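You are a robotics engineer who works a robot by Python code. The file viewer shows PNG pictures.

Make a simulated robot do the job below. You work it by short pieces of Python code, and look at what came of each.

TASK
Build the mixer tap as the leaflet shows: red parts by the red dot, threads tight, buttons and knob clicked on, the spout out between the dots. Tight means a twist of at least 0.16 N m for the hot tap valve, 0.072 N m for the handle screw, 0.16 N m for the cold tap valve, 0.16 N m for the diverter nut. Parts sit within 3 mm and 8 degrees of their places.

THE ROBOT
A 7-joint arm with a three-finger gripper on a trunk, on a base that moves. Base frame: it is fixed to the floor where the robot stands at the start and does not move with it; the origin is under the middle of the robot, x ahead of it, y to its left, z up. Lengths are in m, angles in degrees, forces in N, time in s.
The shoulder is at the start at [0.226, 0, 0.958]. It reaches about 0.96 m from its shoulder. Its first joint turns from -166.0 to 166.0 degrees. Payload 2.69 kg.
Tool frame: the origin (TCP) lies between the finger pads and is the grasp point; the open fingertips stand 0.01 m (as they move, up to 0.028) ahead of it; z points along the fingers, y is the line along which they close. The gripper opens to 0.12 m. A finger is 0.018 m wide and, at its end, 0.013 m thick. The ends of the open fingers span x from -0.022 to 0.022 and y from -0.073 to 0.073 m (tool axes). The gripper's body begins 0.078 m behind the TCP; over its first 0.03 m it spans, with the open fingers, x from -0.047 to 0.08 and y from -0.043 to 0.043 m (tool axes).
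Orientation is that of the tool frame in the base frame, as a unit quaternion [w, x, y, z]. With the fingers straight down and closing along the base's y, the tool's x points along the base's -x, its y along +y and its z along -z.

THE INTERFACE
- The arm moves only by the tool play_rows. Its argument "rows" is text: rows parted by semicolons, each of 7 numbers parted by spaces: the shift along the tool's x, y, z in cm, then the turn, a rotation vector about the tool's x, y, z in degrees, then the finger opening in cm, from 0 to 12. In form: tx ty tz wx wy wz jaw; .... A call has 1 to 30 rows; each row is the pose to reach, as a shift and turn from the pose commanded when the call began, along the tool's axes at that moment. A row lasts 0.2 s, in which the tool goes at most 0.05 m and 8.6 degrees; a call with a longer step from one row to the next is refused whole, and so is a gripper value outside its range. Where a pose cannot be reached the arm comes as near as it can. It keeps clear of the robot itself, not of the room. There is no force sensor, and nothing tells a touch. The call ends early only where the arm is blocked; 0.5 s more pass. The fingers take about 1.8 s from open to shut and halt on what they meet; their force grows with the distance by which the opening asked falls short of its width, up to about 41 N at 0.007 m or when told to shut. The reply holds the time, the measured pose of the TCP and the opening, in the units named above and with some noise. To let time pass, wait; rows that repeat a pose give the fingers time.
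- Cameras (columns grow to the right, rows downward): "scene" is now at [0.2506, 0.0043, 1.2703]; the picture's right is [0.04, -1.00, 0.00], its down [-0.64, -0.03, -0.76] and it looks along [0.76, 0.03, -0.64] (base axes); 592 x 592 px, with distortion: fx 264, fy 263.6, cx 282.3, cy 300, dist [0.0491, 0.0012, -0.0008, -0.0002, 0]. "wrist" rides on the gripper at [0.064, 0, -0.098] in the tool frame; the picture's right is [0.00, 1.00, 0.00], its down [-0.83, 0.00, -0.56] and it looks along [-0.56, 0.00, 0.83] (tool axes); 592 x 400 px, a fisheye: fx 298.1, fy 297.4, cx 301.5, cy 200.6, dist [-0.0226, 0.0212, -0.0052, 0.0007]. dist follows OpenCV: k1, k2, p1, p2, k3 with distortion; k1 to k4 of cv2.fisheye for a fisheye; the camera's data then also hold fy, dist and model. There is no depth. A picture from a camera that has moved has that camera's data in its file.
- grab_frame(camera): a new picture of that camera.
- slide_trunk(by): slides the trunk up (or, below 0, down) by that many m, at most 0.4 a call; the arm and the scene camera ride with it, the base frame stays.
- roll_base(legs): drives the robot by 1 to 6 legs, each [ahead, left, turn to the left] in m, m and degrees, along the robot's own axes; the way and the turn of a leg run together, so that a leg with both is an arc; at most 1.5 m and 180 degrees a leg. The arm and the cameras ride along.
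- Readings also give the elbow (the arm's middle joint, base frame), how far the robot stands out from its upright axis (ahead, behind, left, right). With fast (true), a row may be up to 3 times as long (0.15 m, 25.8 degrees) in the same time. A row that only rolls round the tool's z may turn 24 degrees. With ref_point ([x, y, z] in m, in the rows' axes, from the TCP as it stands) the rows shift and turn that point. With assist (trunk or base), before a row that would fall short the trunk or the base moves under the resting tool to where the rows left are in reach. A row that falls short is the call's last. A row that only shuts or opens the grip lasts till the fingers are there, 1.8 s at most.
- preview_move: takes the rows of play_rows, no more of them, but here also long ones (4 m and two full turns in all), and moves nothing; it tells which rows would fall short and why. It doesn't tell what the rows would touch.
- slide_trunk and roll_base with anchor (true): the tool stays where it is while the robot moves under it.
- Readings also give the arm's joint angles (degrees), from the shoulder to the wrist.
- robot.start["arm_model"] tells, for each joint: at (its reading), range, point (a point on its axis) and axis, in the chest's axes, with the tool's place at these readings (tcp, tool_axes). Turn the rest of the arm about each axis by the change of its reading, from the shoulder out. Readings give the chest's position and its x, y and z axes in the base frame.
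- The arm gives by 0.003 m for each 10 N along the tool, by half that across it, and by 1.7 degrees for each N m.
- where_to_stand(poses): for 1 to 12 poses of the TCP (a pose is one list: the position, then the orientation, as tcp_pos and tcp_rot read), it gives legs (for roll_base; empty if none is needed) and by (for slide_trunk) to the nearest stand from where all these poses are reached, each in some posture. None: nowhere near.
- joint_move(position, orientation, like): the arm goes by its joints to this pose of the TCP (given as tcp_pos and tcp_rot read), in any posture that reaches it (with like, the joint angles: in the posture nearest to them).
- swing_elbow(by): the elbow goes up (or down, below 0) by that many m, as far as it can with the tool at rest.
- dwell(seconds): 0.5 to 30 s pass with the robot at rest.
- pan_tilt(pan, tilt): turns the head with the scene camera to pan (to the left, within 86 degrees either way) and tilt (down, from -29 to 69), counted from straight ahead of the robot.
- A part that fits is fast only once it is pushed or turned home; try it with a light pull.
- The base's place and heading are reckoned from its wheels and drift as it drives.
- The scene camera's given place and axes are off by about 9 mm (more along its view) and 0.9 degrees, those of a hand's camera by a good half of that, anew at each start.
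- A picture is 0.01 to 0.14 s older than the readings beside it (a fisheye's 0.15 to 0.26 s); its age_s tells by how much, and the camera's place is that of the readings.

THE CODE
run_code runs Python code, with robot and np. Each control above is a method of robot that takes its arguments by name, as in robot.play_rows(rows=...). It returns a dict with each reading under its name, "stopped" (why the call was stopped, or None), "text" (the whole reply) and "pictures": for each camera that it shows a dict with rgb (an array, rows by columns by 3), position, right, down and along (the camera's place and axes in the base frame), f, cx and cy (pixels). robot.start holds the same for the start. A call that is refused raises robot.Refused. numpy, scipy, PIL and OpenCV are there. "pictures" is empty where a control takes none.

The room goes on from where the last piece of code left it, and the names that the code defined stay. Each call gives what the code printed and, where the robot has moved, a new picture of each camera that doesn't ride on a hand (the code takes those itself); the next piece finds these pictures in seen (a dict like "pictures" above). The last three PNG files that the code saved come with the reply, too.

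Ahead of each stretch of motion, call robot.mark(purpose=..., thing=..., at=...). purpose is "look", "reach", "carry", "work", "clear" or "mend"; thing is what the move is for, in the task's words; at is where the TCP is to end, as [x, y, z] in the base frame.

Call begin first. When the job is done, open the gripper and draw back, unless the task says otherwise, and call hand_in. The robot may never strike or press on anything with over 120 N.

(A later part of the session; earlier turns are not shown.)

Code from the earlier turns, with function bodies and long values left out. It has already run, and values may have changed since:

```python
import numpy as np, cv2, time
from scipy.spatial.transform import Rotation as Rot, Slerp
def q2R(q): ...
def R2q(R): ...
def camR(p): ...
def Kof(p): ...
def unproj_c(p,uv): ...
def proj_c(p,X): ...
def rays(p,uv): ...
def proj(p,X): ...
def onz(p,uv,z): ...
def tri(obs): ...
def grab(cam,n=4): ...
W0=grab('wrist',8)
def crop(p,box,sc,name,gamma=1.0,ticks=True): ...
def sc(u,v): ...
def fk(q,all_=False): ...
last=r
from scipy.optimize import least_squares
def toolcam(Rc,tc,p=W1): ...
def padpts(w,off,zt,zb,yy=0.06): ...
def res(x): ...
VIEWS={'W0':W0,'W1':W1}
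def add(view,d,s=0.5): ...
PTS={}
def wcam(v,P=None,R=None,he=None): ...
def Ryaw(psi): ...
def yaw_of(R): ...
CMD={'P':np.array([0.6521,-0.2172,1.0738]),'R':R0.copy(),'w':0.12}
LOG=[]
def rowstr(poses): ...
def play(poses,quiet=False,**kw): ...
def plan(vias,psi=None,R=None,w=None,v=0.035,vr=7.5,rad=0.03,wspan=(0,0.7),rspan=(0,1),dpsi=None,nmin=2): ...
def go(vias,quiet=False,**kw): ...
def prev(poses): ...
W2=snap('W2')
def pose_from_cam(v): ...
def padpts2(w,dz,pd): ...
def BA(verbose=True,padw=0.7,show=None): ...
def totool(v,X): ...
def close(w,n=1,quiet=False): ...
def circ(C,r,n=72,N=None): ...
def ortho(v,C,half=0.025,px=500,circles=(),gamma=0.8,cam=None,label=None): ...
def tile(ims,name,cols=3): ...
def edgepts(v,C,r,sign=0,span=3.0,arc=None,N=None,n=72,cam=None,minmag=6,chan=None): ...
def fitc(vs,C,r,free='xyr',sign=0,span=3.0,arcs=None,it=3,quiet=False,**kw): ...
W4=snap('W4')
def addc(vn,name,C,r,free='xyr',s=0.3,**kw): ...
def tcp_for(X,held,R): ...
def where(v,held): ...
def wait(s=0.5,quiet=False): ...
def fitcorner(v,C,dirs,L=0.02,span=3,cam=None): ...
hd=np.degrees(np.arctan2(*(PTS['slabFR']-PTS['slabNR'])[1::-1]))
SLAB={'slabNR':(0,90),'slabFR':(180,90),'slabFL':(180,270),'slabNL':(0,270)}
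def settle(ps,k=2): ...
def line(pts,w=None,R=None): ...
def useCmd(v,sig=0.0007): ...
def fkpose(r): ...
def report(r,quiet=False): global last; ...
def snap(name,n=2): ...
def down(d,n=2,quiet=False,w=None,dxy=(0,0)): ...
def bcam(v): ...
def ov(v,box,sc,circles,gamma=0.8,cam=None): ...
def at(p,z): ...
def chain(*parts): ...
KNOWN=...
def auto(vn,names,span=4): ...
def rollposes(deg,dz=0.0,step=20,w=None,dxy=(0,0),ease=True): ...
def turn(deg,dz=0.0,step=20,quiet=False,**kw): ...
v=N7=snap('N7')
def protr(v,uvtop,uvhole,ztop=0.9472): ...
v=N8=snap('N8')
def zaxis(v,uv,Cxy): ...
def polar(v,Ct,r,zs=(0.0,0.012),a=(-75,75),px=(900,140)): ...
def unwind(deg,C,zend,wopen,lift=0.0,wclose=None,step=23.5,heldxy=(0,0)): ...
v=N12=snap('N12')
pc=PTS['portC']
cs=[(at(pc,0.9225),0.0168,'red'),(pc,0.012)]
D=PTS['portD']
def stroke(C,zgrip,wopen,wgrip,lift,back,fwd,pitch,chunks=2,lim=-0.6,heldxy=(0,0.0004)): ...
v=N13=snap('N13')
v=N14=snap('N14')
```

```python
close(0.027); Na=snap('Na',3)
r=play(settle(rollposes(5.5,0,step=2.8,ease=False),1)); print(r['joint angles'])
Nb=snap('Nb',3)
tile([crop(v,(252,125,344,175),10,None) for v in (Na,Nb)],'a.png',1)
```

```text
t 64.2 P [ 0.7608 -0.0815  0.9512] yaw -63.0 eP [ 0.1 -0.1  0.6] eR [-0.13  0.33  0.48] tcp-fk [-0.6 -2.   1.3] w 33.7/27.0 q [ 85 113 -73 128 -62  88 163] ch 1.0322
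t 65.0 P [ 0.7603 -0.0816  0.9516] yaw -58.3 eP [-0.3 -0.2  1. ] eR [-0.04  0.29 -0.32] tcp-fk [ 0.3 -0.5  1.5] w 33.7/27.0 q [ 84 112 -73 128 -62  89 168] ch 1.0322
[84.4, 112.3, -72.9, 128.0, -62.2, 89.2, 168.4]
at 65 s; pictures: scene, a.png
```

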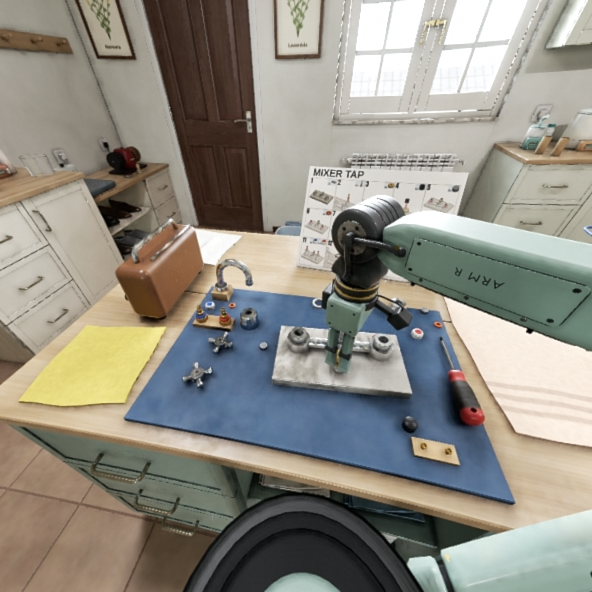

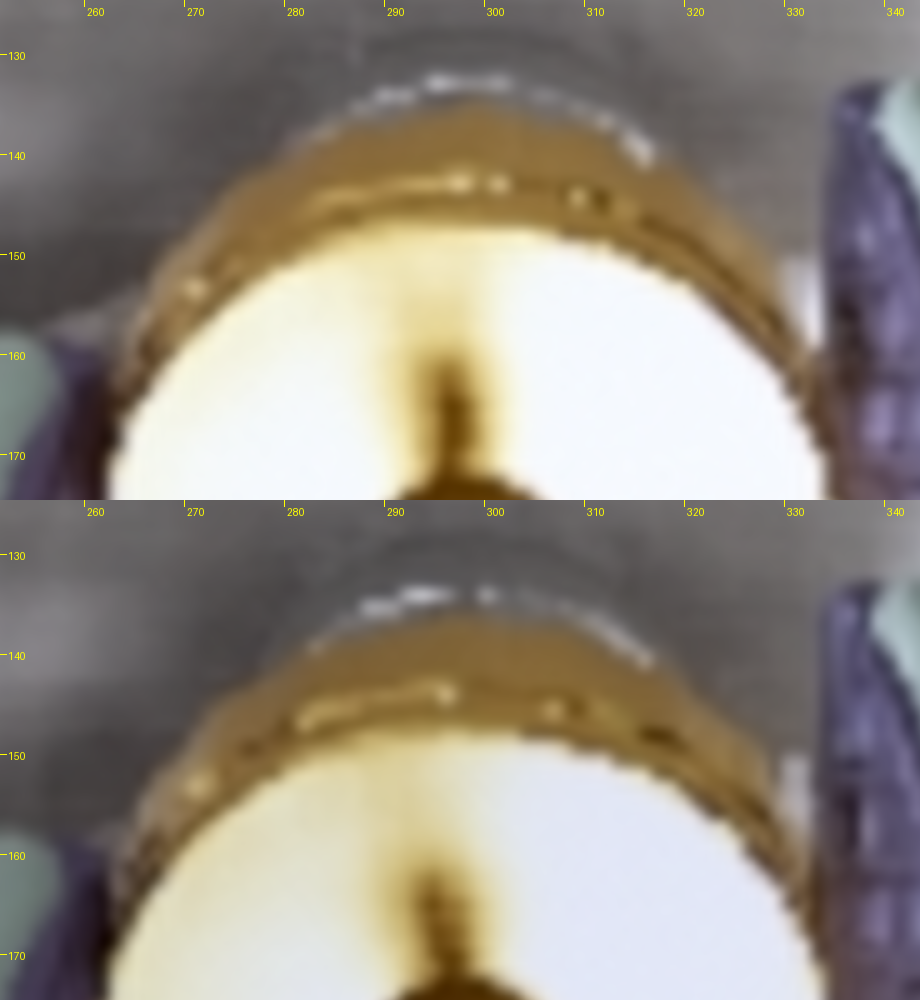

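```python
play(unwind(145,D,0.9475,0.040,lift=0.0,wclose=0.028,heldxy=(0,0.0003)))
Na=snap('Na',3)
r=play(settle(rollposes(12,0,step=6,ease=False),1)); Nb=snap('Nb',3)
tile([crop(v,(252,125,344,175),10,None) for v in (Na,Nb)],'a.png',1)
```

```text
t 68.4 P [ 0.761  -0.0801  0.9468] yaw 156.8 eP [ 0.6  0.6 -0.7] eR [-0.03 -0.19 -0.19] tcp-fk [0.4 0.  1.3] w 34.5/28.0 q [ 81 102 -70 128 -68  98  28] ch 1.0321
t 69.2 P [ 0.7611 -0.0808  0.9472] yaw 168.1 eP [ 0.8  0.  -0.3] eR [-0.24  0.19 -0.92] tcp-fk [-1.3 -1.8  0.7] w 35.3/28.0 q [ 82 104 -70 128 -67  96  39] ch 1.0321
at 69 s; pictures: scene, a.png
```

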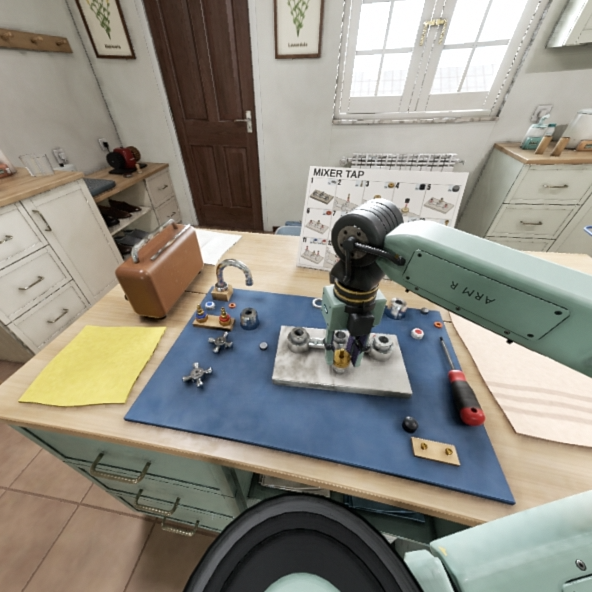

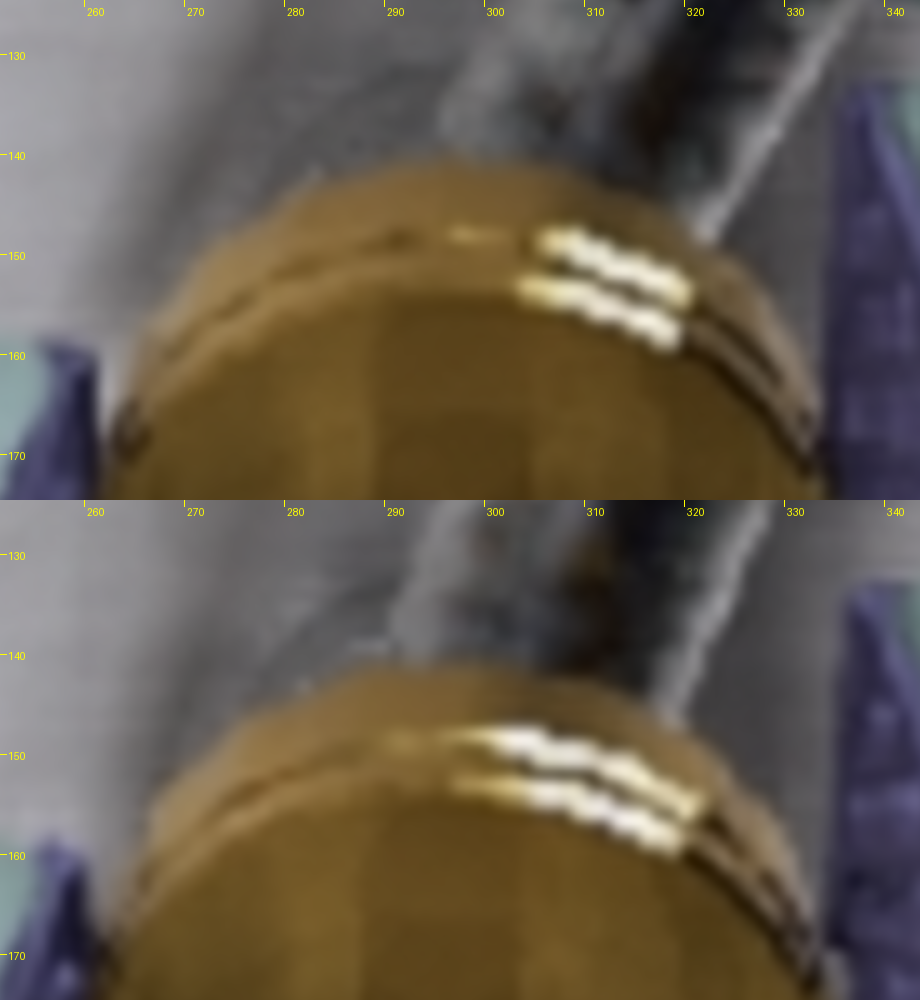

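```python
X,e=tri([(bcam(W2),np.array([395.3,52.3])),(bcam(W4),np.array([143.5,13.2]))]); print(X,e)
X2,e=tri([(bcam(W2),np.array([392.8,51.5])),(bcam(W4),np.array([146.8,11.5]))]); print(X2,e)
cs=[(X,0.0063),(X2,0.0112),(at(X2,0.8677),0.0112,'red')]
Sx=grab('scene',2)
tile([ov(W2,(360,25,420,80),8,cs,gamma=0.55),ov(W4,(125,0,175,35),10,cs,gamma=0.55),ov(W0,(305,272,345,312),11,cs,gamma=0.55),crop(Sx,(390,405,430,445),10,None,0.7)],'a.png',4)
```

```text
[ 0.6625 -0.1897  0.8855] [array([-0.6,  1.7]), array([ 0.1, -1.5])]
[ 0.6619 -0.1896  0.8803] [array([-0.2,  0.7]), array([ 0. , -0.6])]
at 69 s; pictures: a.png
```

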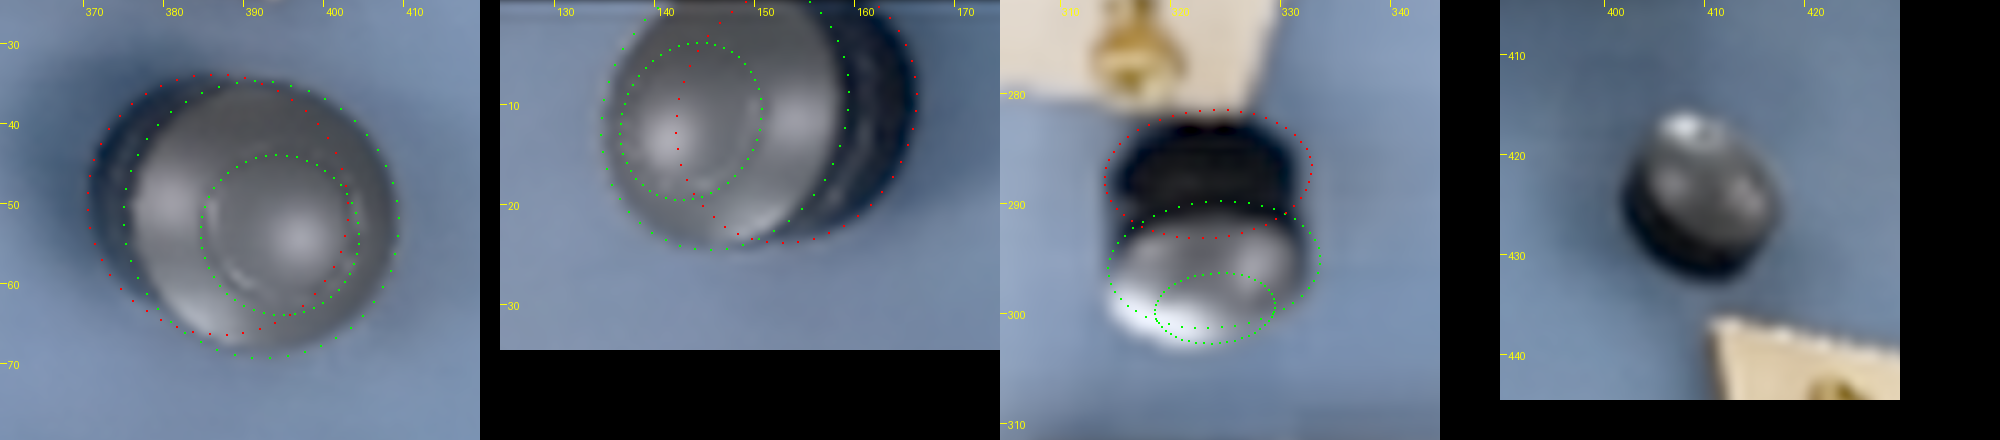

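```python
PTS['knob']=np.array([0.662,-0.1896,0.882])
robot.mark(purpose='clear',thing='diverter nut',at=list(CMD['P']))
close(0.040)
hov=at(PTS['knob'],0.928)
robot.mark(purpose='reach',thing='diverter knob',at=list(at(hov,0.901)))
ps=settle(plan([at(CMD['P'],0.988),at(hov+[0.01,0.012,0],0.975),hov],psi=175,w=0.036,rad=0.035,rspan=(0.2,1),wspan=(0.3,0.8)),2); prev(ps); play(ps)
v=K1=snap('K1')
C,rk=fitc([v],PTS['knob'],0.0108,chan=[-1,0,1],sign=1,arcs=[[(90,270)]],span=5)
tile([ortho(v,PTS['knob'],0.025,circles=[(C,rk),(at(C,0.868),rk,'red')],gamma=0.6),crop(v,(150,20,450,300),1.8,None)],'a.png')
```

```text
t 69.8 P [ 0.7604 -0.0801  0.9472] yaw 169.0 eP [ 0.1  0.7 -0.3] eR [-0.09  0.19 -0.03] tcp-fk [-1.1 -2.5  0.7] w 39.9/40.0 q [ 82 104 -70 129 -67  96  40] ch 1.0321
every row is in reach
t 72.1 P [ 0.6635 -0.1896  0.9271] yaw 174.9 eP [ 1.5 -0.  -0.9] eR [ 0.15  0.05 -0.1 ] tcp-fk [-1.  -0.9  0.3] w 35.9/36.0 q [110 101 -70 136 -67  95  24] ch 1.0342
fit C [ 0.6617 -0.1891  0.882 ] r 10.90 n 26 med px 0.11
at 72 s; pictures: scene, a.png
```

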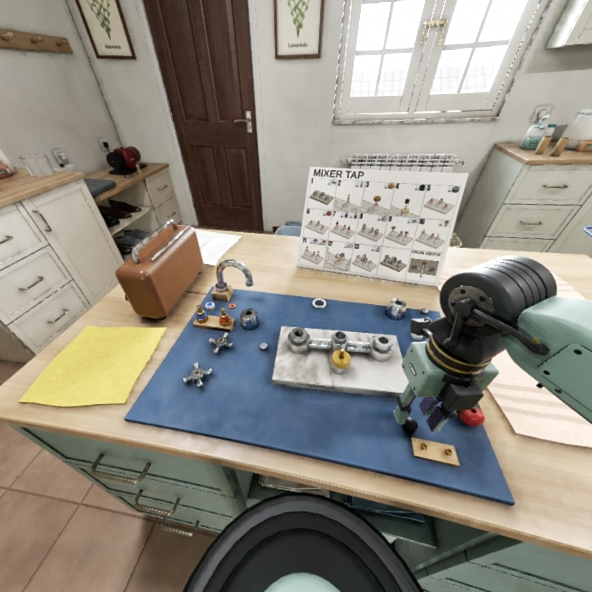

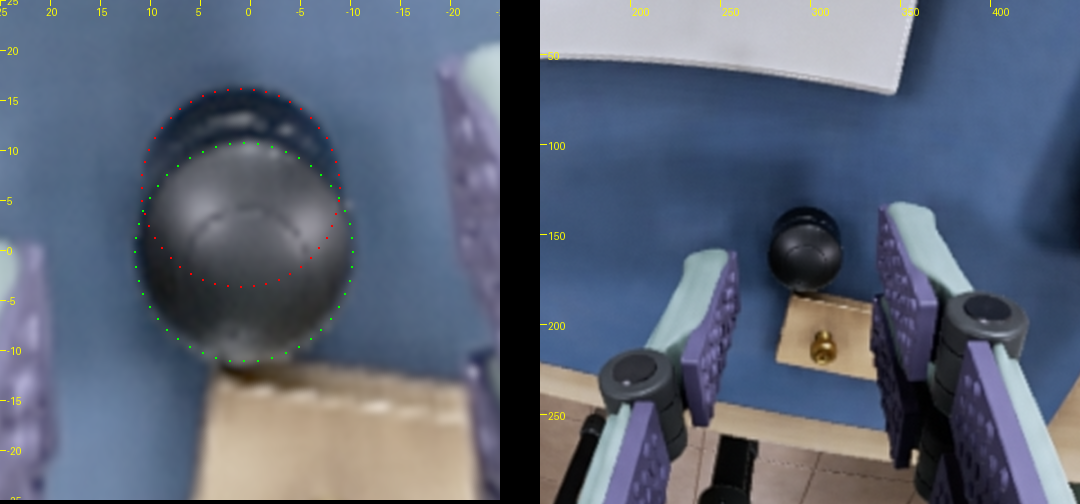

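```python
PTS['knob']=C.copy()
g=at(C,0.9038)-[0.0007,0,0]
ps=plan([g],w=0.031,v=0.012); ps.append((g,ps[-1][1],0.014)); play(ps)
v=K2=snap('K2')
C,rk=fitc([v],PTS['knob'],0.0108,'xy',chan=[-1,0,1],sign=1,arcs=[[(130,230)]],span=4)
Cb,_=fitc([v],at(C,0.868),0.0108,'xy',chan=[-1,0,1],sign=1,arcs=[[(-50,50)]],span=4)
print(totool(v,C)*1000,totool(v,Cb)*1000)
tile([ortho(v,PTS['knob'],0.025,circles=[(C,rk),(at(C,0.868),rk,'red')],gamma=0.6)],'a.png')
```

```text
t 74.2 P [ 0.6608 -0.188   0.9046] yaw 174.9 eP [-0.2  1.1  0.8] eR [ 0.21 -0.01 -0.14] tcp-fk [ 0.7 -0.7  1.1] w 21.1/14.0 q [110 100 -73 138 -70  94  25] ch 1.0341
fit C [ 0.6608 -0.1883  0.882 ] r 10.80 n 7 med px 0.23
fit C [ 0.6614 -0.1881  0.868 ] r 10.80 n 18 med px 0.17
[-0.0353  0.4443 22.615 ] [ 0.545   0.3198 36.6155]
at 74 s; pictures: scene, a.png
```

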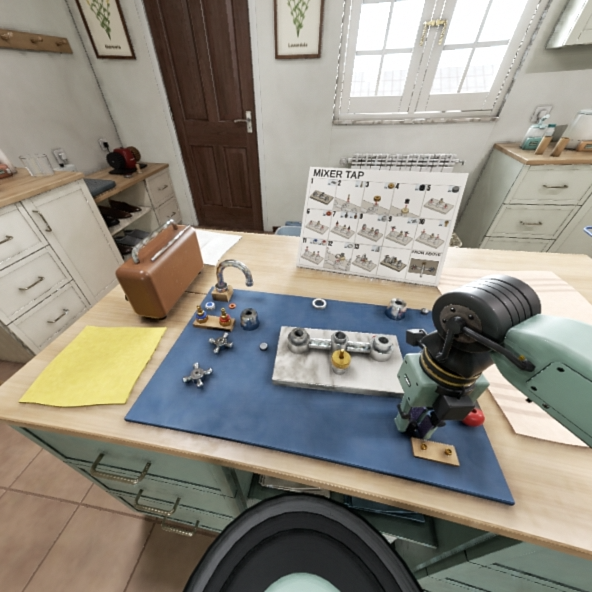

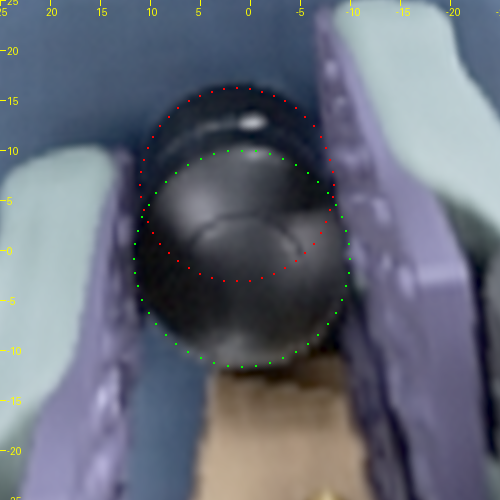

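```python
held=np.array([0.0002,0.0004,0.0366])
hov=np.array([D[0]-0.013,D[1]-0.002,0.989])
robot.mark(purpose='carry',thing='diverter knob',at=[D[0],D[1],0.975])
ps=settle(plan([at(CMD['P']+[0.005,0.005,0],0.985),hov],rad=0.05),2); play(ps)
v=K3=snap('K3')
tile([ov(v,(260,100,340,200),7,[(at(D,0.9472),0.0033),(at(D,0.926),0.0047),(at(D,0.926),0.0172)]),crop(v,(0,0,592,400),1.4,None)],'a.png')
```

```text
t 76.3 P [ 0.7487 -0.0816  0.9892] yaw 174.9 eP [1.3 1.4 0.2] eR [ 0.05 -0.04 -0.09] tcp-fk [ 0.6 -0.5  1.4] w 21.1/14.0 q [ 86 112 -66 127 -58  94  42] ch 1.0321
at 76 s; pictures: scene, a.png
```

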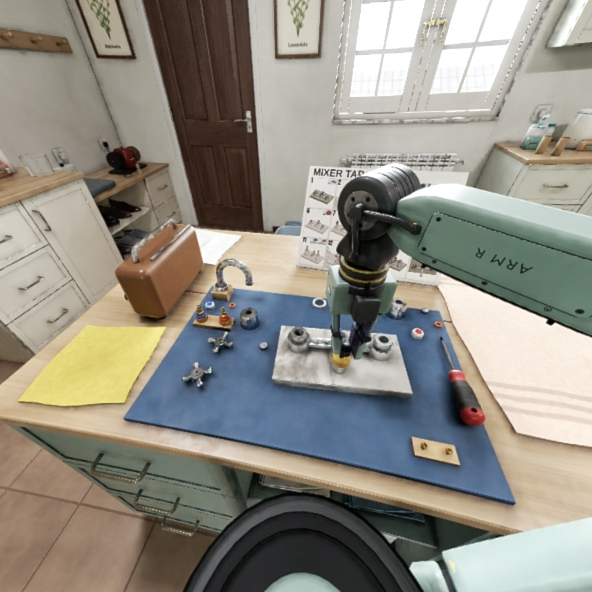

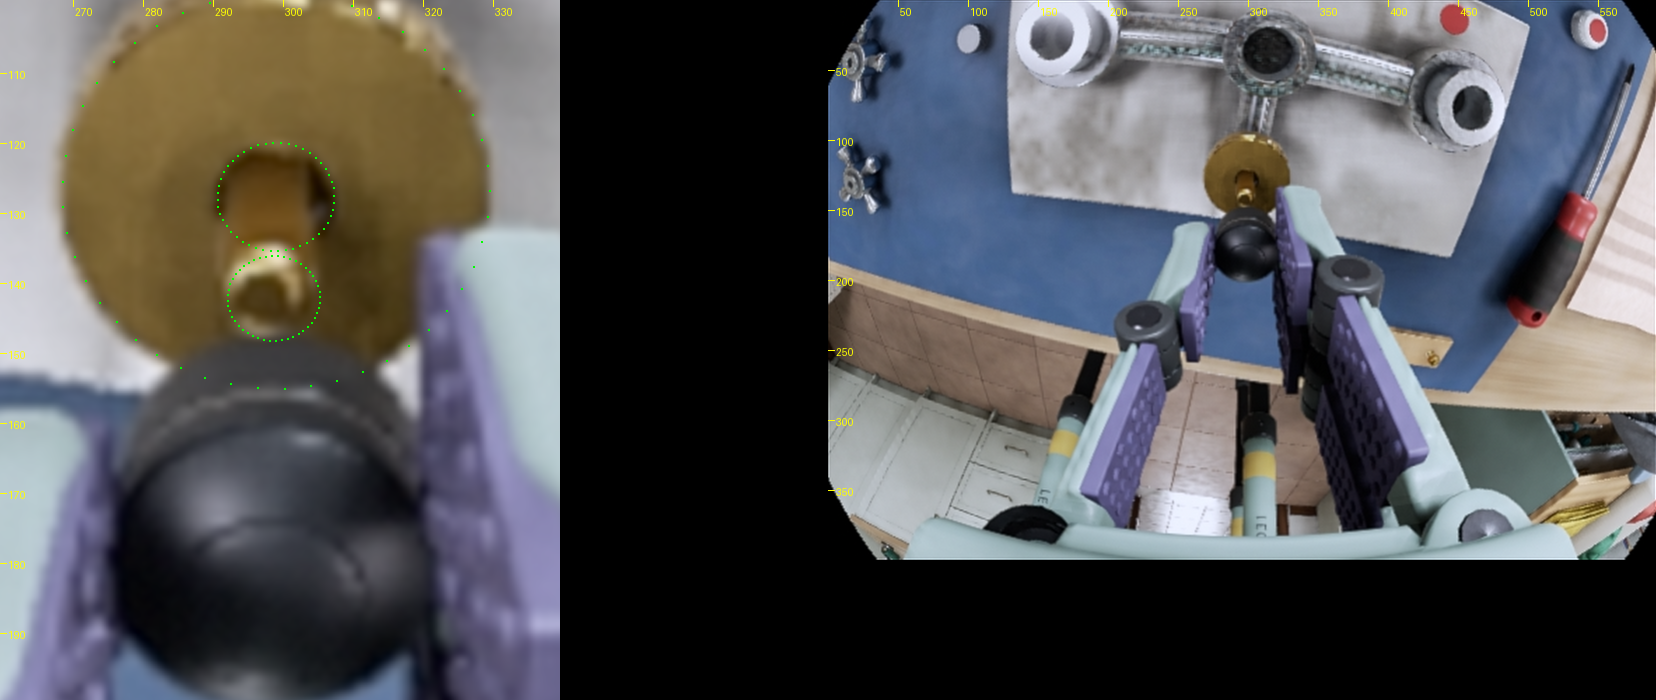

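```python
auto('K3',['portR','portL','slabNR','slabNL','redbtn']); addc('K3','portC',PTS['portC'],0.0105,sign=1,s=0.5)
BA(verbose=False,show=['portD','portR','portL','portC']); print(K3['dv'])
T=onz(bcam(K3),(297.3,141.5),0.9472); print(T)
def approach(X,held,gap,via=None,v=0.01,bias=0.5,**kw):
    """bring the held point to gap above X"""
    R=kw.get('R',CMD['R']) if 'psi' not in kw else Ryaw(kw['psi'])
    P=tcp_for(np.array(X)+[0,0,gap],held,R); P[:2]-=bias*last['eP'][:2]*1e-3
    vias=[P] if via is None else [at(P,via),P]
    return play(plan(vias,v=v,rad=0.006,**kw))
def offs(X,held): return (last['P']+last['R']@held-np.array(X))*1000
approach(T,held,0.002,via=0.9885,v=0.007); print(offs(T,held))
```

```text
portR [-0.6  0.5  0. ] r 9.81
portL [-0.2  0.   0. ] r 9.75
slabNR [-0.8  0.8  0. ]
slabNL [0.2 0.2 0. ]
redbtn [-1.5  1.1  0. ] r 7.23
fit C [ 0.8119 -0.085   0.9293] r 10.33 n 66 med px 0.22
HE rot [-0.17 -0.21  0.11] +- [0.06 0.1  0.1 ] t [ 69.61   1.36 -95.83] +- [0.26 0.22 0.61] pad [ 0.04 -0.08  1.79  0.29 -0.05  0.29  1.94  1.25]
portC [ 0.8124 -0.0848  0.9292] [0.4 0.4 0.9]
portD [ 0.7603 -0.081   0.9217] [0.4 0.3 1. ]
portL [ 0.8186 -0.0001  0.9266] [0.4 0.5 0.9]
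portR [ 0.8059 -0.1701  0.9267] [0.4 0.4 0.8]
[ 0.0002 -0.0001  0.0002 -0.0004 -0.0002  0.0008]
[ 0.761  -0.0804  0.9472]
t 77.4 P [ 0.7612 -0.0804  0.9864] yaw 174.8 eP [1.  0.3 0.6] eR [ 0.06  0.07 -0.15] tcp-fk [-0.6 -1.5  1.6] w 21.1/14.0 q [ 84 112 -68 125 -59  94  42] ch 1.0321
[ 0.419  -0.3986  2.5982]
at 77 s; pictures: scene
```

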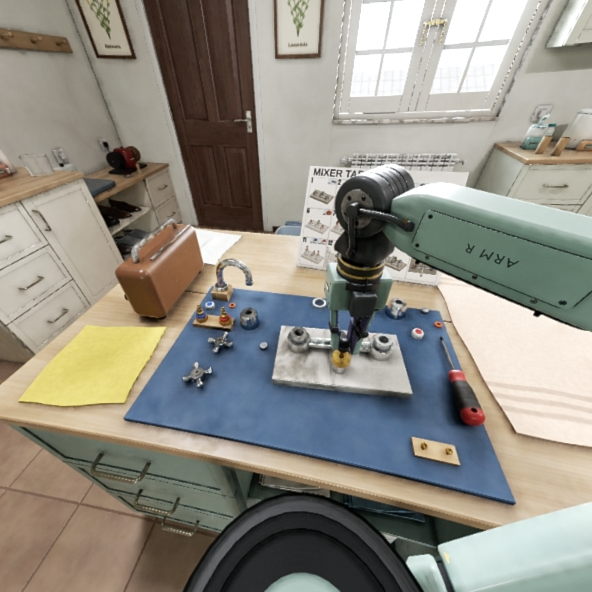

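```python
robot.mark(purpose='work',thing='diverter knob',at=list(CMD['P']+[0,0,-0.013]))
r=down(0.011,5,dxy=(-0.0004,0.0003)); print(offs(T,held))
```

```text
t 78.7 P [ 0.7602 -0.0809  0.9762] yaw 175.0 eP [ 0.4 -0.5  1.4] eR [ 0.22  0.03 -0.04] tcp-fk [-0.2 -0.2  0.7] w 21.1/14.0 q [ 84 112 -69 126 -60  93  42] ch 1.0322
[-0.5991 -0.7989 -7.6383]
at 79 s; pictures: scene
```

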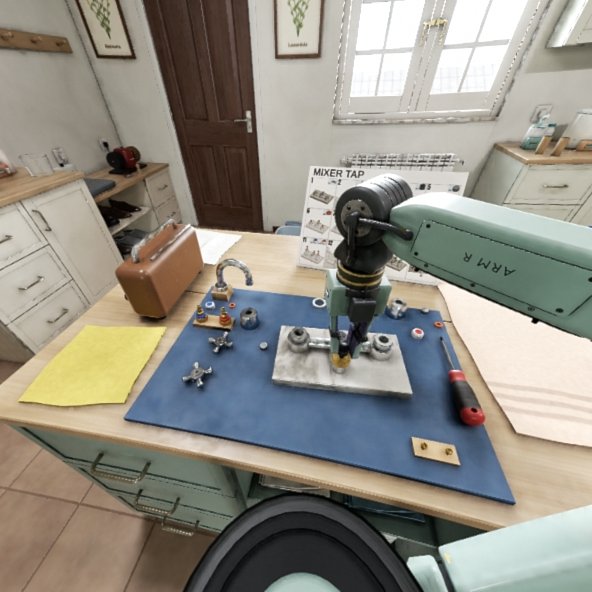

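```python
r=down(0.005,3); print(offs(T,held))
v=snap('K4'); Cb,_=fitc([v],where(v,held),0.0108,'xy',arcs=[[(-50,50)]],span=4); print(totool(v,Cb)*1000)
tile([crop(x,(260,120,340,210),6,None,0.7) for x in (K3,v)],'a.png')
```

```text
t 79.4 P [ 0.7607 -0.0802  0.974 ] yaw 174.9 eP [1.  0.2 4.2] eR [ 0.37 -0.13 -0.09] tcp-fk [-0.4  0.3  1.6] w 21.1/14.0 q [ 84 111 -69 126 -60  93  42] ch 1.0323
[-0.1419 -0.0179 -9.8513]
fit C [ 0.7615 -0.0806  0.9373] r 10.80 n 18 med px 0.20
[ 0.7571  0.6696 36.597 ]
at 79 s; pictures: scene, a.png
```

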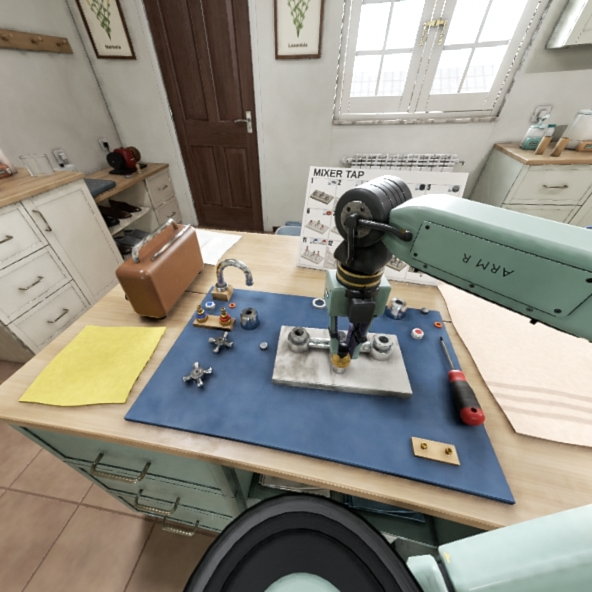

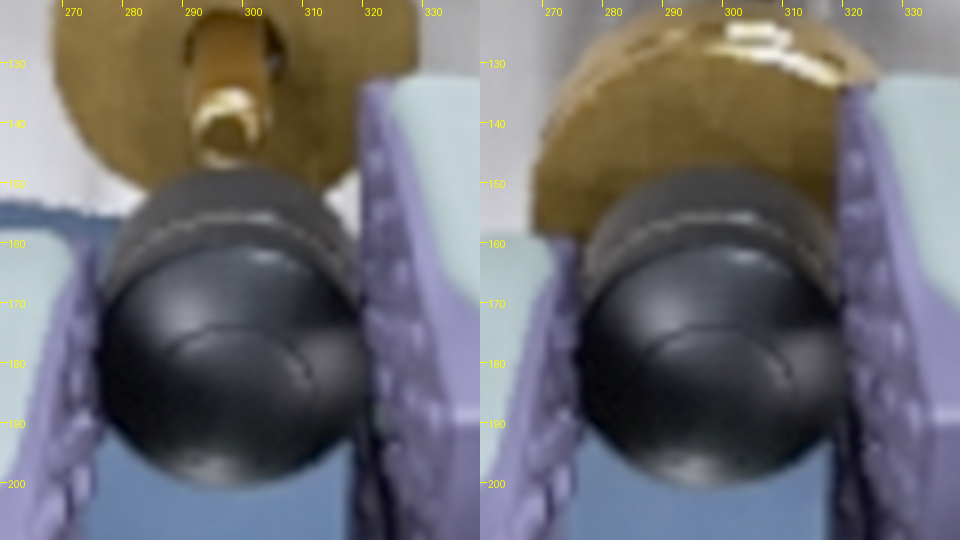

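```python
r=down(0.003,2); print(offs(T,held))
r=down(-0.0095,3); print(offs(T,held))
```

```text
t 80.0 P [ 0.7608 -0.0797  0.9739] yaw 174.9 eP [1.1 0.7 7.1] eR [ 0.22  0.11 -0.09] tcp-fk [-0.7  0.1  1.6] w 21.1/14.0 q [ 84 111 -69 126 -61  93  42] ch 1.0323
[ 0.0921  0.4043 -9.9336]
t 81.0 P [ 0.7599 -0.0797  0.9783] yaw 174.9 eP [0.1 0.7 2. ] eR [ 0.17 -0.   -0.09] tcp-fk [-0.3 -0.5  0.9] w 21.1/14.0 q [ 84 112 -69 126 -60  93  42] ch 1.0334
[-0.913   0.346  -5.5011]
at 81 s; pictures: scene
```

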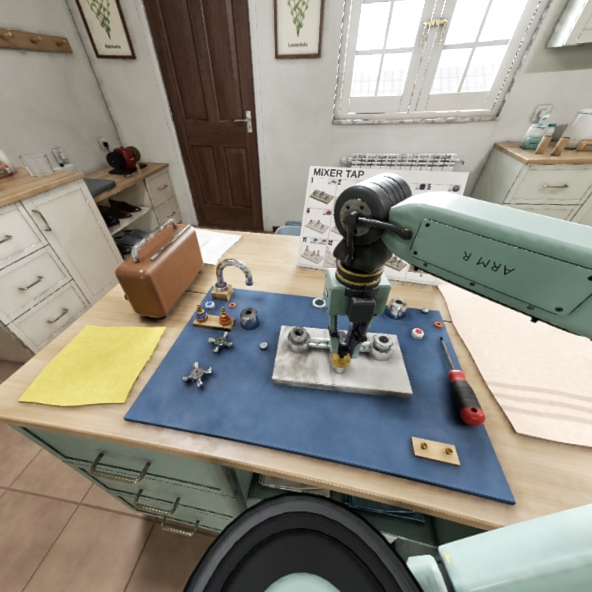

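```python
r=down(-0.0075,3); print(offs(T,held))
v=snap('K5'); tile([crop(x,(260,105,340,210),6,None,0.7) for x in (v,)],'a.png')
```

```text
t 81.7 P [ 0.76   -0.0806  0.9835] yaw 174.9 eP [ 0.3 -0.2 -0.3] eR [ 0.2   0.02 -0.11] tcp-fk [ 0.7 -1.1 -0.8] w 21.1/14.0 q [ 84 112 -68 126 -60  93  42] ch 1.0335
[-0.7579 -0.4699 -0.2893]
at 82 s; pictures: scene, a.png
```

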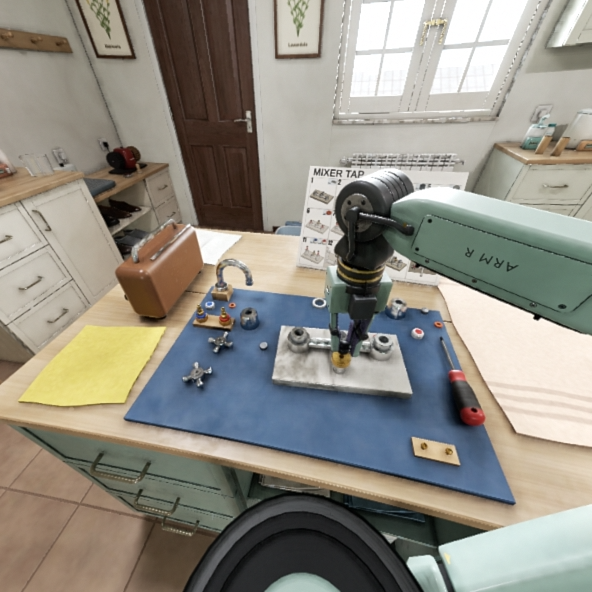

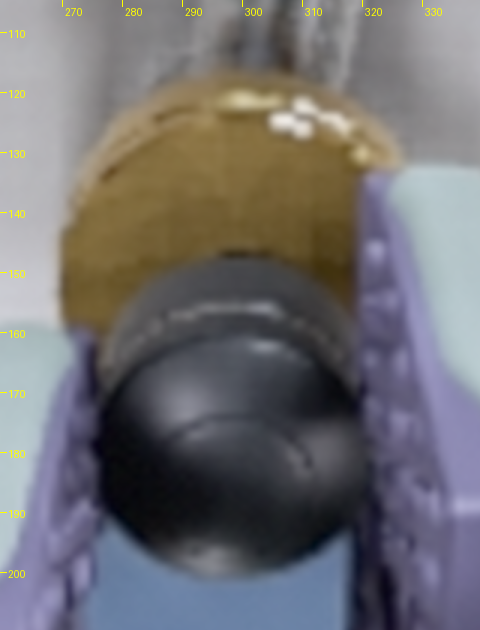

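```python
r=down(-0.003,2); print(offs(T,held))
Sx=grab('scene',3); v=snap('K6')
tile([crop(Sx,(322,330,362,378),12,None,0.7),crop(v,(260,105,340,210),5.5,None,0.7)],'a.png')
```

```text
t 82.5 P [ 0.759  -0.0804  0.9879] yaw 175.0 eP [-0.8  0.   1.1] eR [0.09 0.02 0.  ] tcp-fk [ 0.2 -0.1  0.1] w 21.1/14.0 q [ 84 112 -68 125 -59  94  42] ch 1.0335
[-1.7842 -0.325   4.0944]
at 82 s; pictures: scene, a.png
```

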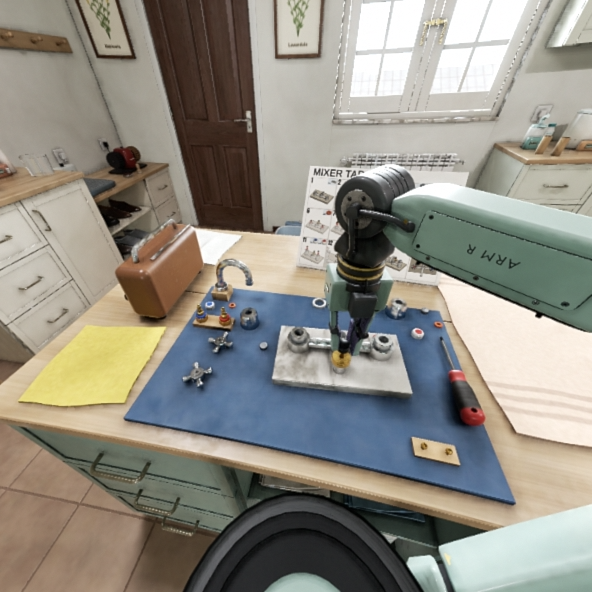

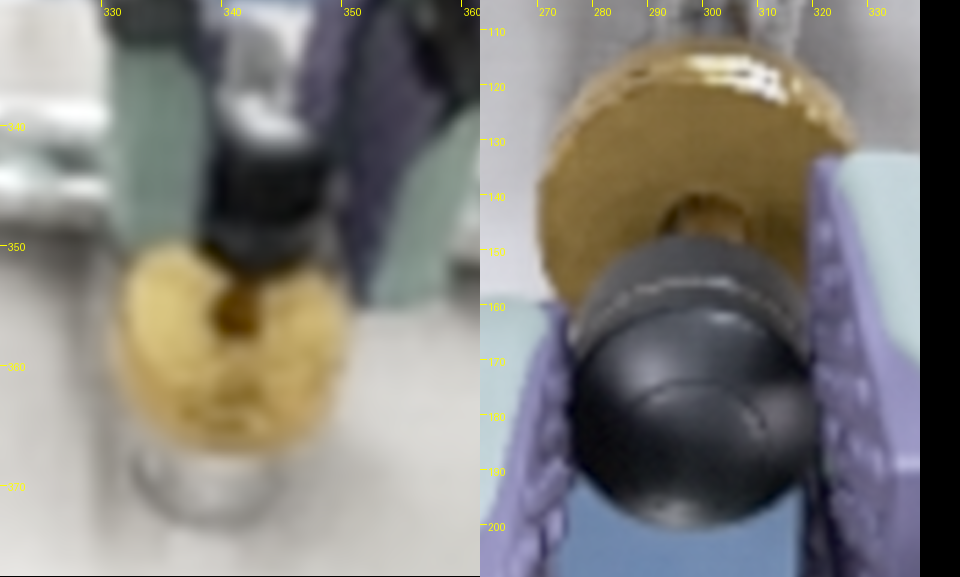

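```python
robot.mark(purpose='mend',thing='diverter knob',at=list(at(CMD['P'],0.974)))
P=tcp_for(T,held,CMD['R']); P[:2]-=[0.0006,0.0001]
ps=chain(lambda:plan([at(P,0.996)],v=0.006),lambda:plan([at(P,0.9858)],v=0.006)); play(ps); o=offs(T,held); print(o)
r=down(0.013,5,dxy=(-o[0]*0.7e-3,-o[1]*0.7e-3)); print(offs(T,held))
if r['eP'][2]<3.5:
    r=down(0.0095,4); print(offs(T,held))
v=snap('K7'); tile([crop(x,(260,120,340,210),6,None,0.7) for x in (K3,v)],'a.png')
```

```text
t 83.9 P [ 0.7615 -0.0809  0.9876] yaw 174.9 eP [ 1.3 -0.8  1.8] eR [ 0.09  0.01 -0.13] tcp-fk [ 0.3  0.  -0.4] w 21.1/14.0 q [ 84 112 -68 125 -59  94  41] ch 1.0335
[ 0.7155 -0.8712  3.7887]
t 85.2 P [ 0.7601 -0.0792  0.9759] yaw 174.9 eP [0.4 0.3 3.1] eR [ 0.  -0.1 -0.1] tcp-fk [ 0.7 -1.4 -0.1] w 21.1/14.0 q [ 84 112 -69 126 -60  93  42] ch 1.0337
[-0.73    0.7976 -7.9166]
t 86.1 P [ 0.7614 -0.0797  0.9729] yaw 175.0 eP [ 1.7 -0.3  9.6] eR [ 0.07  0.26 -0.03] tcp-fk [-1.  -0.7  2.6] w 21.1/14.0 q [ 84 112 -69 126 -61  92  42] ch 1.0320
[  0.7509   0.3064 -10.8554]
at 86 s; pictures: scene, a.png
```

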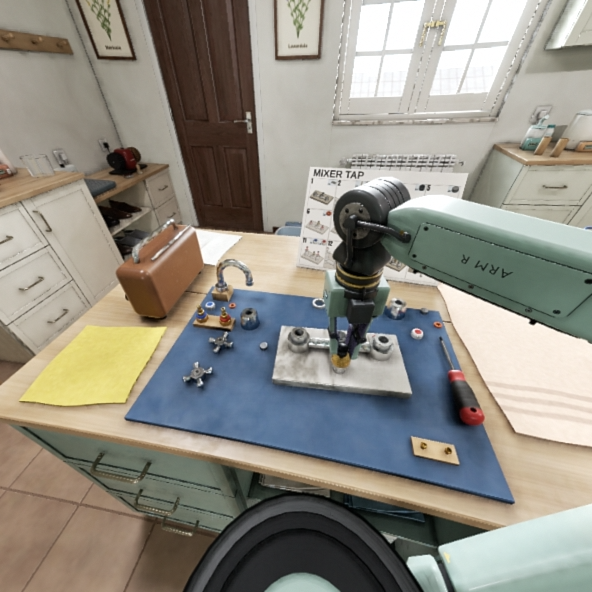

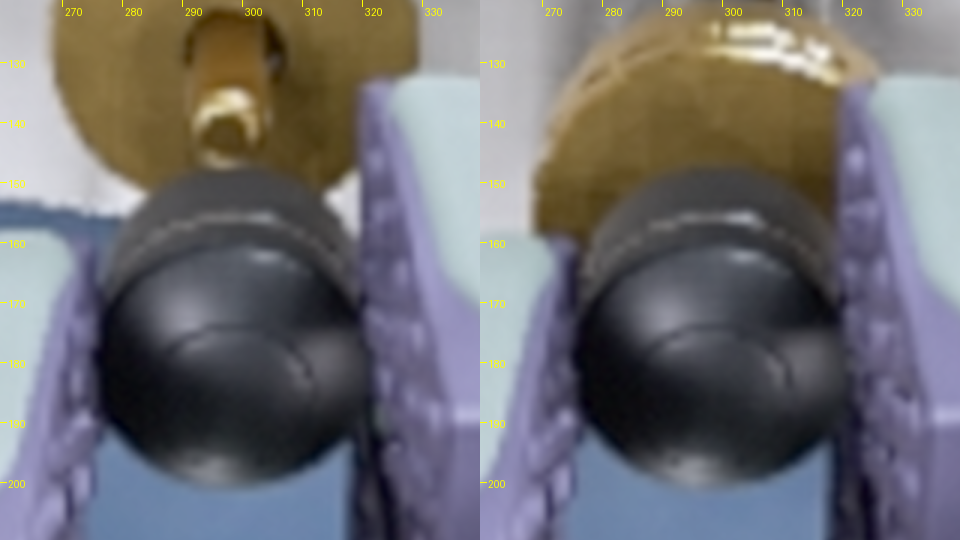

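```python
A=[]
for l in LOG:
    if len(l)>8:
        P,Q=fk(l[7]); A.append([l[8][2],l[4][2]-P[2],l[1][2]-P[2],*(l[4][:2]-P[:2]),*l[8][:2]])
A=np.array(A); print(A.mean(0),A.std(0)*1000); print(np.corrcoef(A.T).round(2))
def locate(v,names=('portR','portL','slabNR','slabNL','portC'),span=4,quiet=False):
    """pose of a still hand picture from known features"""
    ob=[]
    for k in names:
        try:
            if k in SLAB:
                a,b=SLAB[k]; C=fitcorner(v,PTS[k],(hd+a,hd+b),L=0.012); s=0.5
            else:
                r_,kw=KNOWN[k]; C,_=fitc([v],PTS[k],r_,span=span,quiet=True,**kw); s=0.3
            ob.append((k,proj(wcam(v),C)[0],s))
        except Exception as e: print('lost',k)
    def res(x):
        c=wcam(v,v['P']+x[:3],Rot.from_rotvec(x[3:]).as_matrix()@v['R'])
        return np.r_[np.concatenate([(proj(c,PTS[k])[0]-u)/s for k,u,s in ob]),x[:3]/0.002,x[3:]/0.0015]
    o=least_squares(res,np.zeros(6),x_scale=1e-3,loss='soft_l1'); v['dv']=o.x
    if not quiet: print(v.get('name'),'pic pose',v['P']+o.x[:3],'dv',(o.x[:3]*1000).round(2),np.degrees(o.x[3:]).round(2),'res',o.fun[:-6].round(1))
    return v['P']+o.x[:3]
KNOWN['portC']=(0.0104,dict(sign=1))
for n in ('K3','K4','K5','K6','K7'): locate(VIEWS[n])
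```

```text
[1.0329 1.0328 1.0308 0.3255 0.0021 0.3253 0.0015] [0.7762 0.8535 2.323  0.5322 0.7152 0.3949 0.35  ]
[[ 1.    0.61  0.3  -0.01  0.08  0.29  0.35]
 [ 0.61  1.   -0.01 -0.2  -0.02  0.1   0.2 ]
 [ 0.3  -0.01  1.    0.28 -0.17  0.79 -0.09]
 [-0.01 -0.2   0.28  1.    0.04  0.2  -0.3 ]
 [ 0.08 -0.02 -0.17  0.04  1.   -0.05  0.17]
 [ 0.29  0.1   0.79  0.2  -0.05  1.   -0.13]
 [ 0.35  0.2  -0.09 -0.3   0.17 -0.13  1.  ]]
K3 pic pose [ 0.7489 -0.0817  0.9894] dv [ 0.21 -0.03  0.25] [-0.03  0.01  0.06] res [ 0.3  0.5  0.6  0.2  0.5 -0.5  0.1  0.9 -1.2 -0.8]
K4 pic pose [ 0.7604 -0.0802  0.9745] dv [-0.3   0.08  0.58] [-0.06 -0.01  0.09] res [ 0.8  0.2  0.3  0.4  0.4 -0.4  0.7 -0.1 -1.5 -0.4]
K5 pic pose [ 0.7605 -0.0798  0.9803] dv [ 0.43  0.76 -3.2 ] [-0.03  0.01  0.1 ] res [ 0.4  0.2  0.5  0.2  0.3 -0.4  0.3  0.7 -1.4 -0.5]
K6 pic pose [ 0.7592 -0.0798  0.9861] dv [ 0.16  0.57 -1.82] [-0.01  0.    0.16] res [ 0.3  0.3  0.4  0.4  0.4 -0.9  0.1  0.8 -0.8 -0.7]
K7 pic pose [ 0.7601 -0.0796  0.9743] dv [-1.26  0.18  1.33] [-0.06  0.01  0.07] res [ 0.6  0.5  0.4  0.3  0.4 -0.3  0.6  0.5 -2.  -0.8]
at 86 s; pictures: none, as the robot has not moved
```

```python
robot.mark(purpose='work',thing='diverter knob',at=list(at(CMD['P'],0.983)))
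play(settle(plan([at(CMD['P'],0.9825)],v=0.007),2)); z0=locate(snap('K8'))[2]; print('lift',(z0-0.9743)*1000)
if CMD['P'][2]-z0<0.002:
    play(settle(plan([at(CMD['P'],0.985)],v=0.007),2)); z1=locate(snap('K9'))[2]; print('lift',(z1-0.9743)*1000)
```

```text
t 87.4 P [ 0.7597 -0.0793  0.9824] yaw 174.9 eP [ 0.   0.1 -0.1] eR [ 0.11 -0.   -0.1 ] tcp-fk [-0.1 -0.8 -0. ] w 21.1/14.0 q [ 84 112 -68 126 -60  93  42] ch 1.0323
K8 pic pose [ 0.7602 -0.0793  0.9814] dv [ 0.5   0.01 -0.99] [-0.01  0.01  0.09] res [ 0.4  0.2  0.4  0.1  0.2 -0.6  0.2  1.1 -0.9 -0.5]
lift 7.121734791773138
t 88.3 P [ 0.7602 -0.0788  0.9863] yaw 174.9 eP [0.5 0.7 1.3] eR [ 0.16  0.02 -0.14] tcp-fk [ 0.2 -1.8  0.2] w 21.1/14.0 q [ 84 112 -68 125 -59  94  42] ch 1.0324
K9 pic pose [ 0.7601 -0.0794  0.9853] dv [-0.07 -0.54 -0.97] [-0.01  0.01  0.07] res [ 0.2  0.3  0.4  0.1  0.4 -0.7  0.2  1.1 -0.8 -0.4]
lift 11.00618904456907
at 88 s; pictures: scene
```

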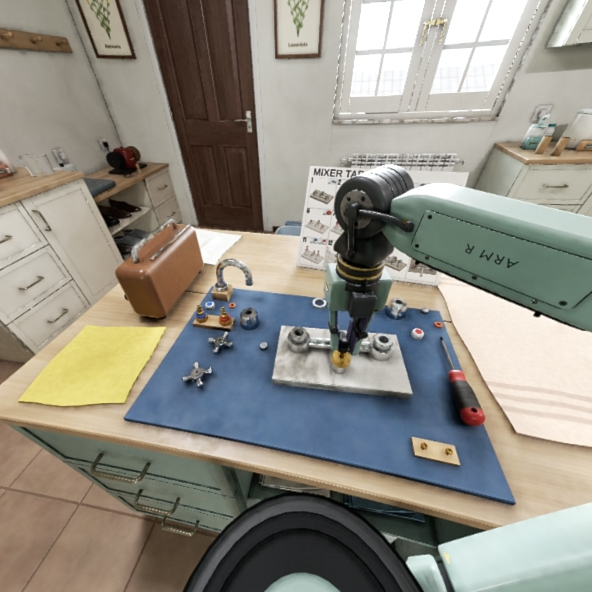

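```python
robot.mark(purpose='mend',thing='diverter knob',at=list(at(CMD['P'],0.974)))
play(plan([at(CMD['P'],0.9875)],v=0.006))
if last['eP'][2]>-1:
    play(settle(plan([at(CMD['P'],0.998)],v=0.006),1))
Sx=grab('scene',3); v=snap('K10')
tile([crop(Sx,(322,325,362,373),12,None,0.7),crop(v,(260,105,340,210),5.5,None,0.7)],'a.png')
```

```text
t 89.0 P [ 0.7602 -0.079   0.9882] yaw 174.8 eP [0.6 0.5 0.7] eR [ 0.16 -0.01 -0.15] tcp-fk [-0.9 -1.3  1.6] w 21.1/14.0 q [ 84 112 -68 125 -59  94  42] ch 1.0324
t 90.0 P [ 0.7602 -0.0791  0.9989] yaw 174.8 eP [0.5 0.4 0.9] eR [ 0.13 -0.02 -0.15] tcp-fk [ 0.1 -0.8  1.9] w 21.1/14.0 q [ 84 113 -66 124 -58  95  41] ch 1.0324
at 90 s; pictures: scene, a.png
```

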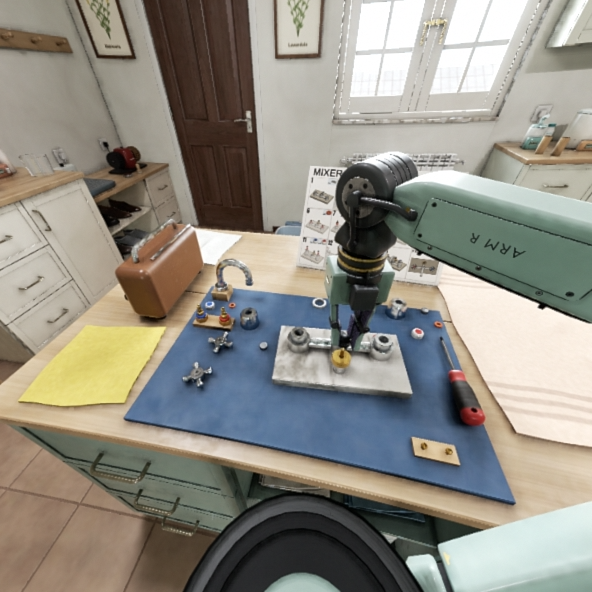

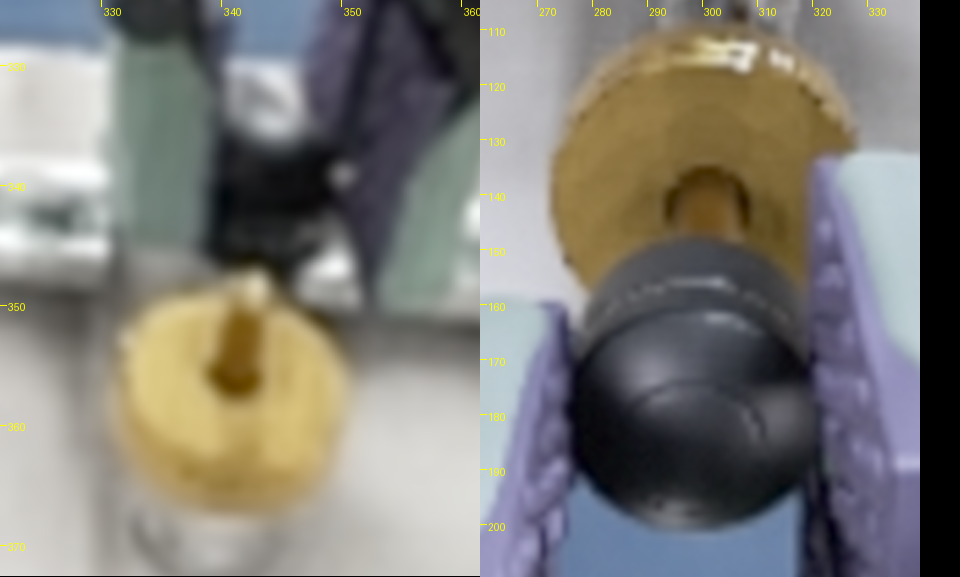

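```python
D=PTS['portD']; T=at(D,0.9472)+[0.0002,0,0]
P=tcp_for(T,held,CMD['R']); P[:2]-=[0.0006,0.0003]
play(plan([at(P,0.990),at(P,0.9858)],v=0.006,rad=0.003)); o=offs(T,held); print(o)
r=down(0.0205,7,dxy=(-o[0]*0.7e-3,-o[1]*0.7e-3)); print(offs(T,held))
robot.mark(purpose='work',thing='diverter knob',at=list(at(CMD['P'],0.983)))
play(settle(plan([at(CMD['P'],0.9818)],v=0.007),2)); z0=locate(snap('K8'))[2]; print('lift',(z0-0.9743)*1000)
play(settle(line([at(CMD['P'],0.9830)]),2)); z1=locate(snap('K9'))[2]; print('lift',(z1-0.9743)*1000)
```

```text
t 91.0 P [ 0.7603 -0.0811  0.9869] yaw 174.9 eP [ 0.6 -0.2  1.1] eR [ 0.11 -0.06 -0.07] tcp-fk [ 0.8 -0.9  1.2] w 21.1/14.0 q [ 84 112 -68 125 -59  94  41] ch 1.0324
[-0.0471 -0.4174  3.1043]
t 92.6 P [ 0.7606 -0.0798  0.9736] yaw 174.9 eP [0.9 0.9 8.3] eR [ 0.22  0.13 -0.14] tcp-fk [-0.   0.2  1.7] w 21.1/14.0 q [ 84 112 -69 126 -61  92  42] ch 1.0327
[  0.4119   1.0078 -10.1575]
t 93.9 P [ 0.7596 -0.0796  0.9817] yaw 174.8 eP [-0.2  1.1 -0.1] eR [ 0.1  -0.1  -0.17] tcp-fk [-0.6 -0.3 -0.1] w 21.1/14.0 q [ 84 112 -68 126 -60  93  42] ch 1.0321
K8 pic pose [ 0.7603 -0.0799  0.9814] dv [ 0.74 -0.3  -0.26] [-0.   -0.01  0.05] res [ 0.4  0.2  0.2  0.2 -0.  -0.9  0.1  0.4 -0.5 -0.4]
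lift 7.122594287234607
t 94.6 P [ 0.7594 -0.0801  0.9817] yaw 174.9 eP [-0.3  0.5 -1.3] eR [ 0.1  -0.1  -0.07] tcp-fk [-0.3  0.2 -0.1] w 21.1/14.0 q [ 84 112 -68 126 -60  93  42] ch 1.0321
K9 pic pose [ 0.7605 -0.0798  0.9815] dv [ 1.05  0.36 -0.21] [-0.   -0.01  0.12] res [ 0.3  0.1  0.1  0.3  0.2 -0.8  0.3  0.5 -0.4 -0.3]
lift 7.1756695052840325
at 95 s; pictures: scene
```

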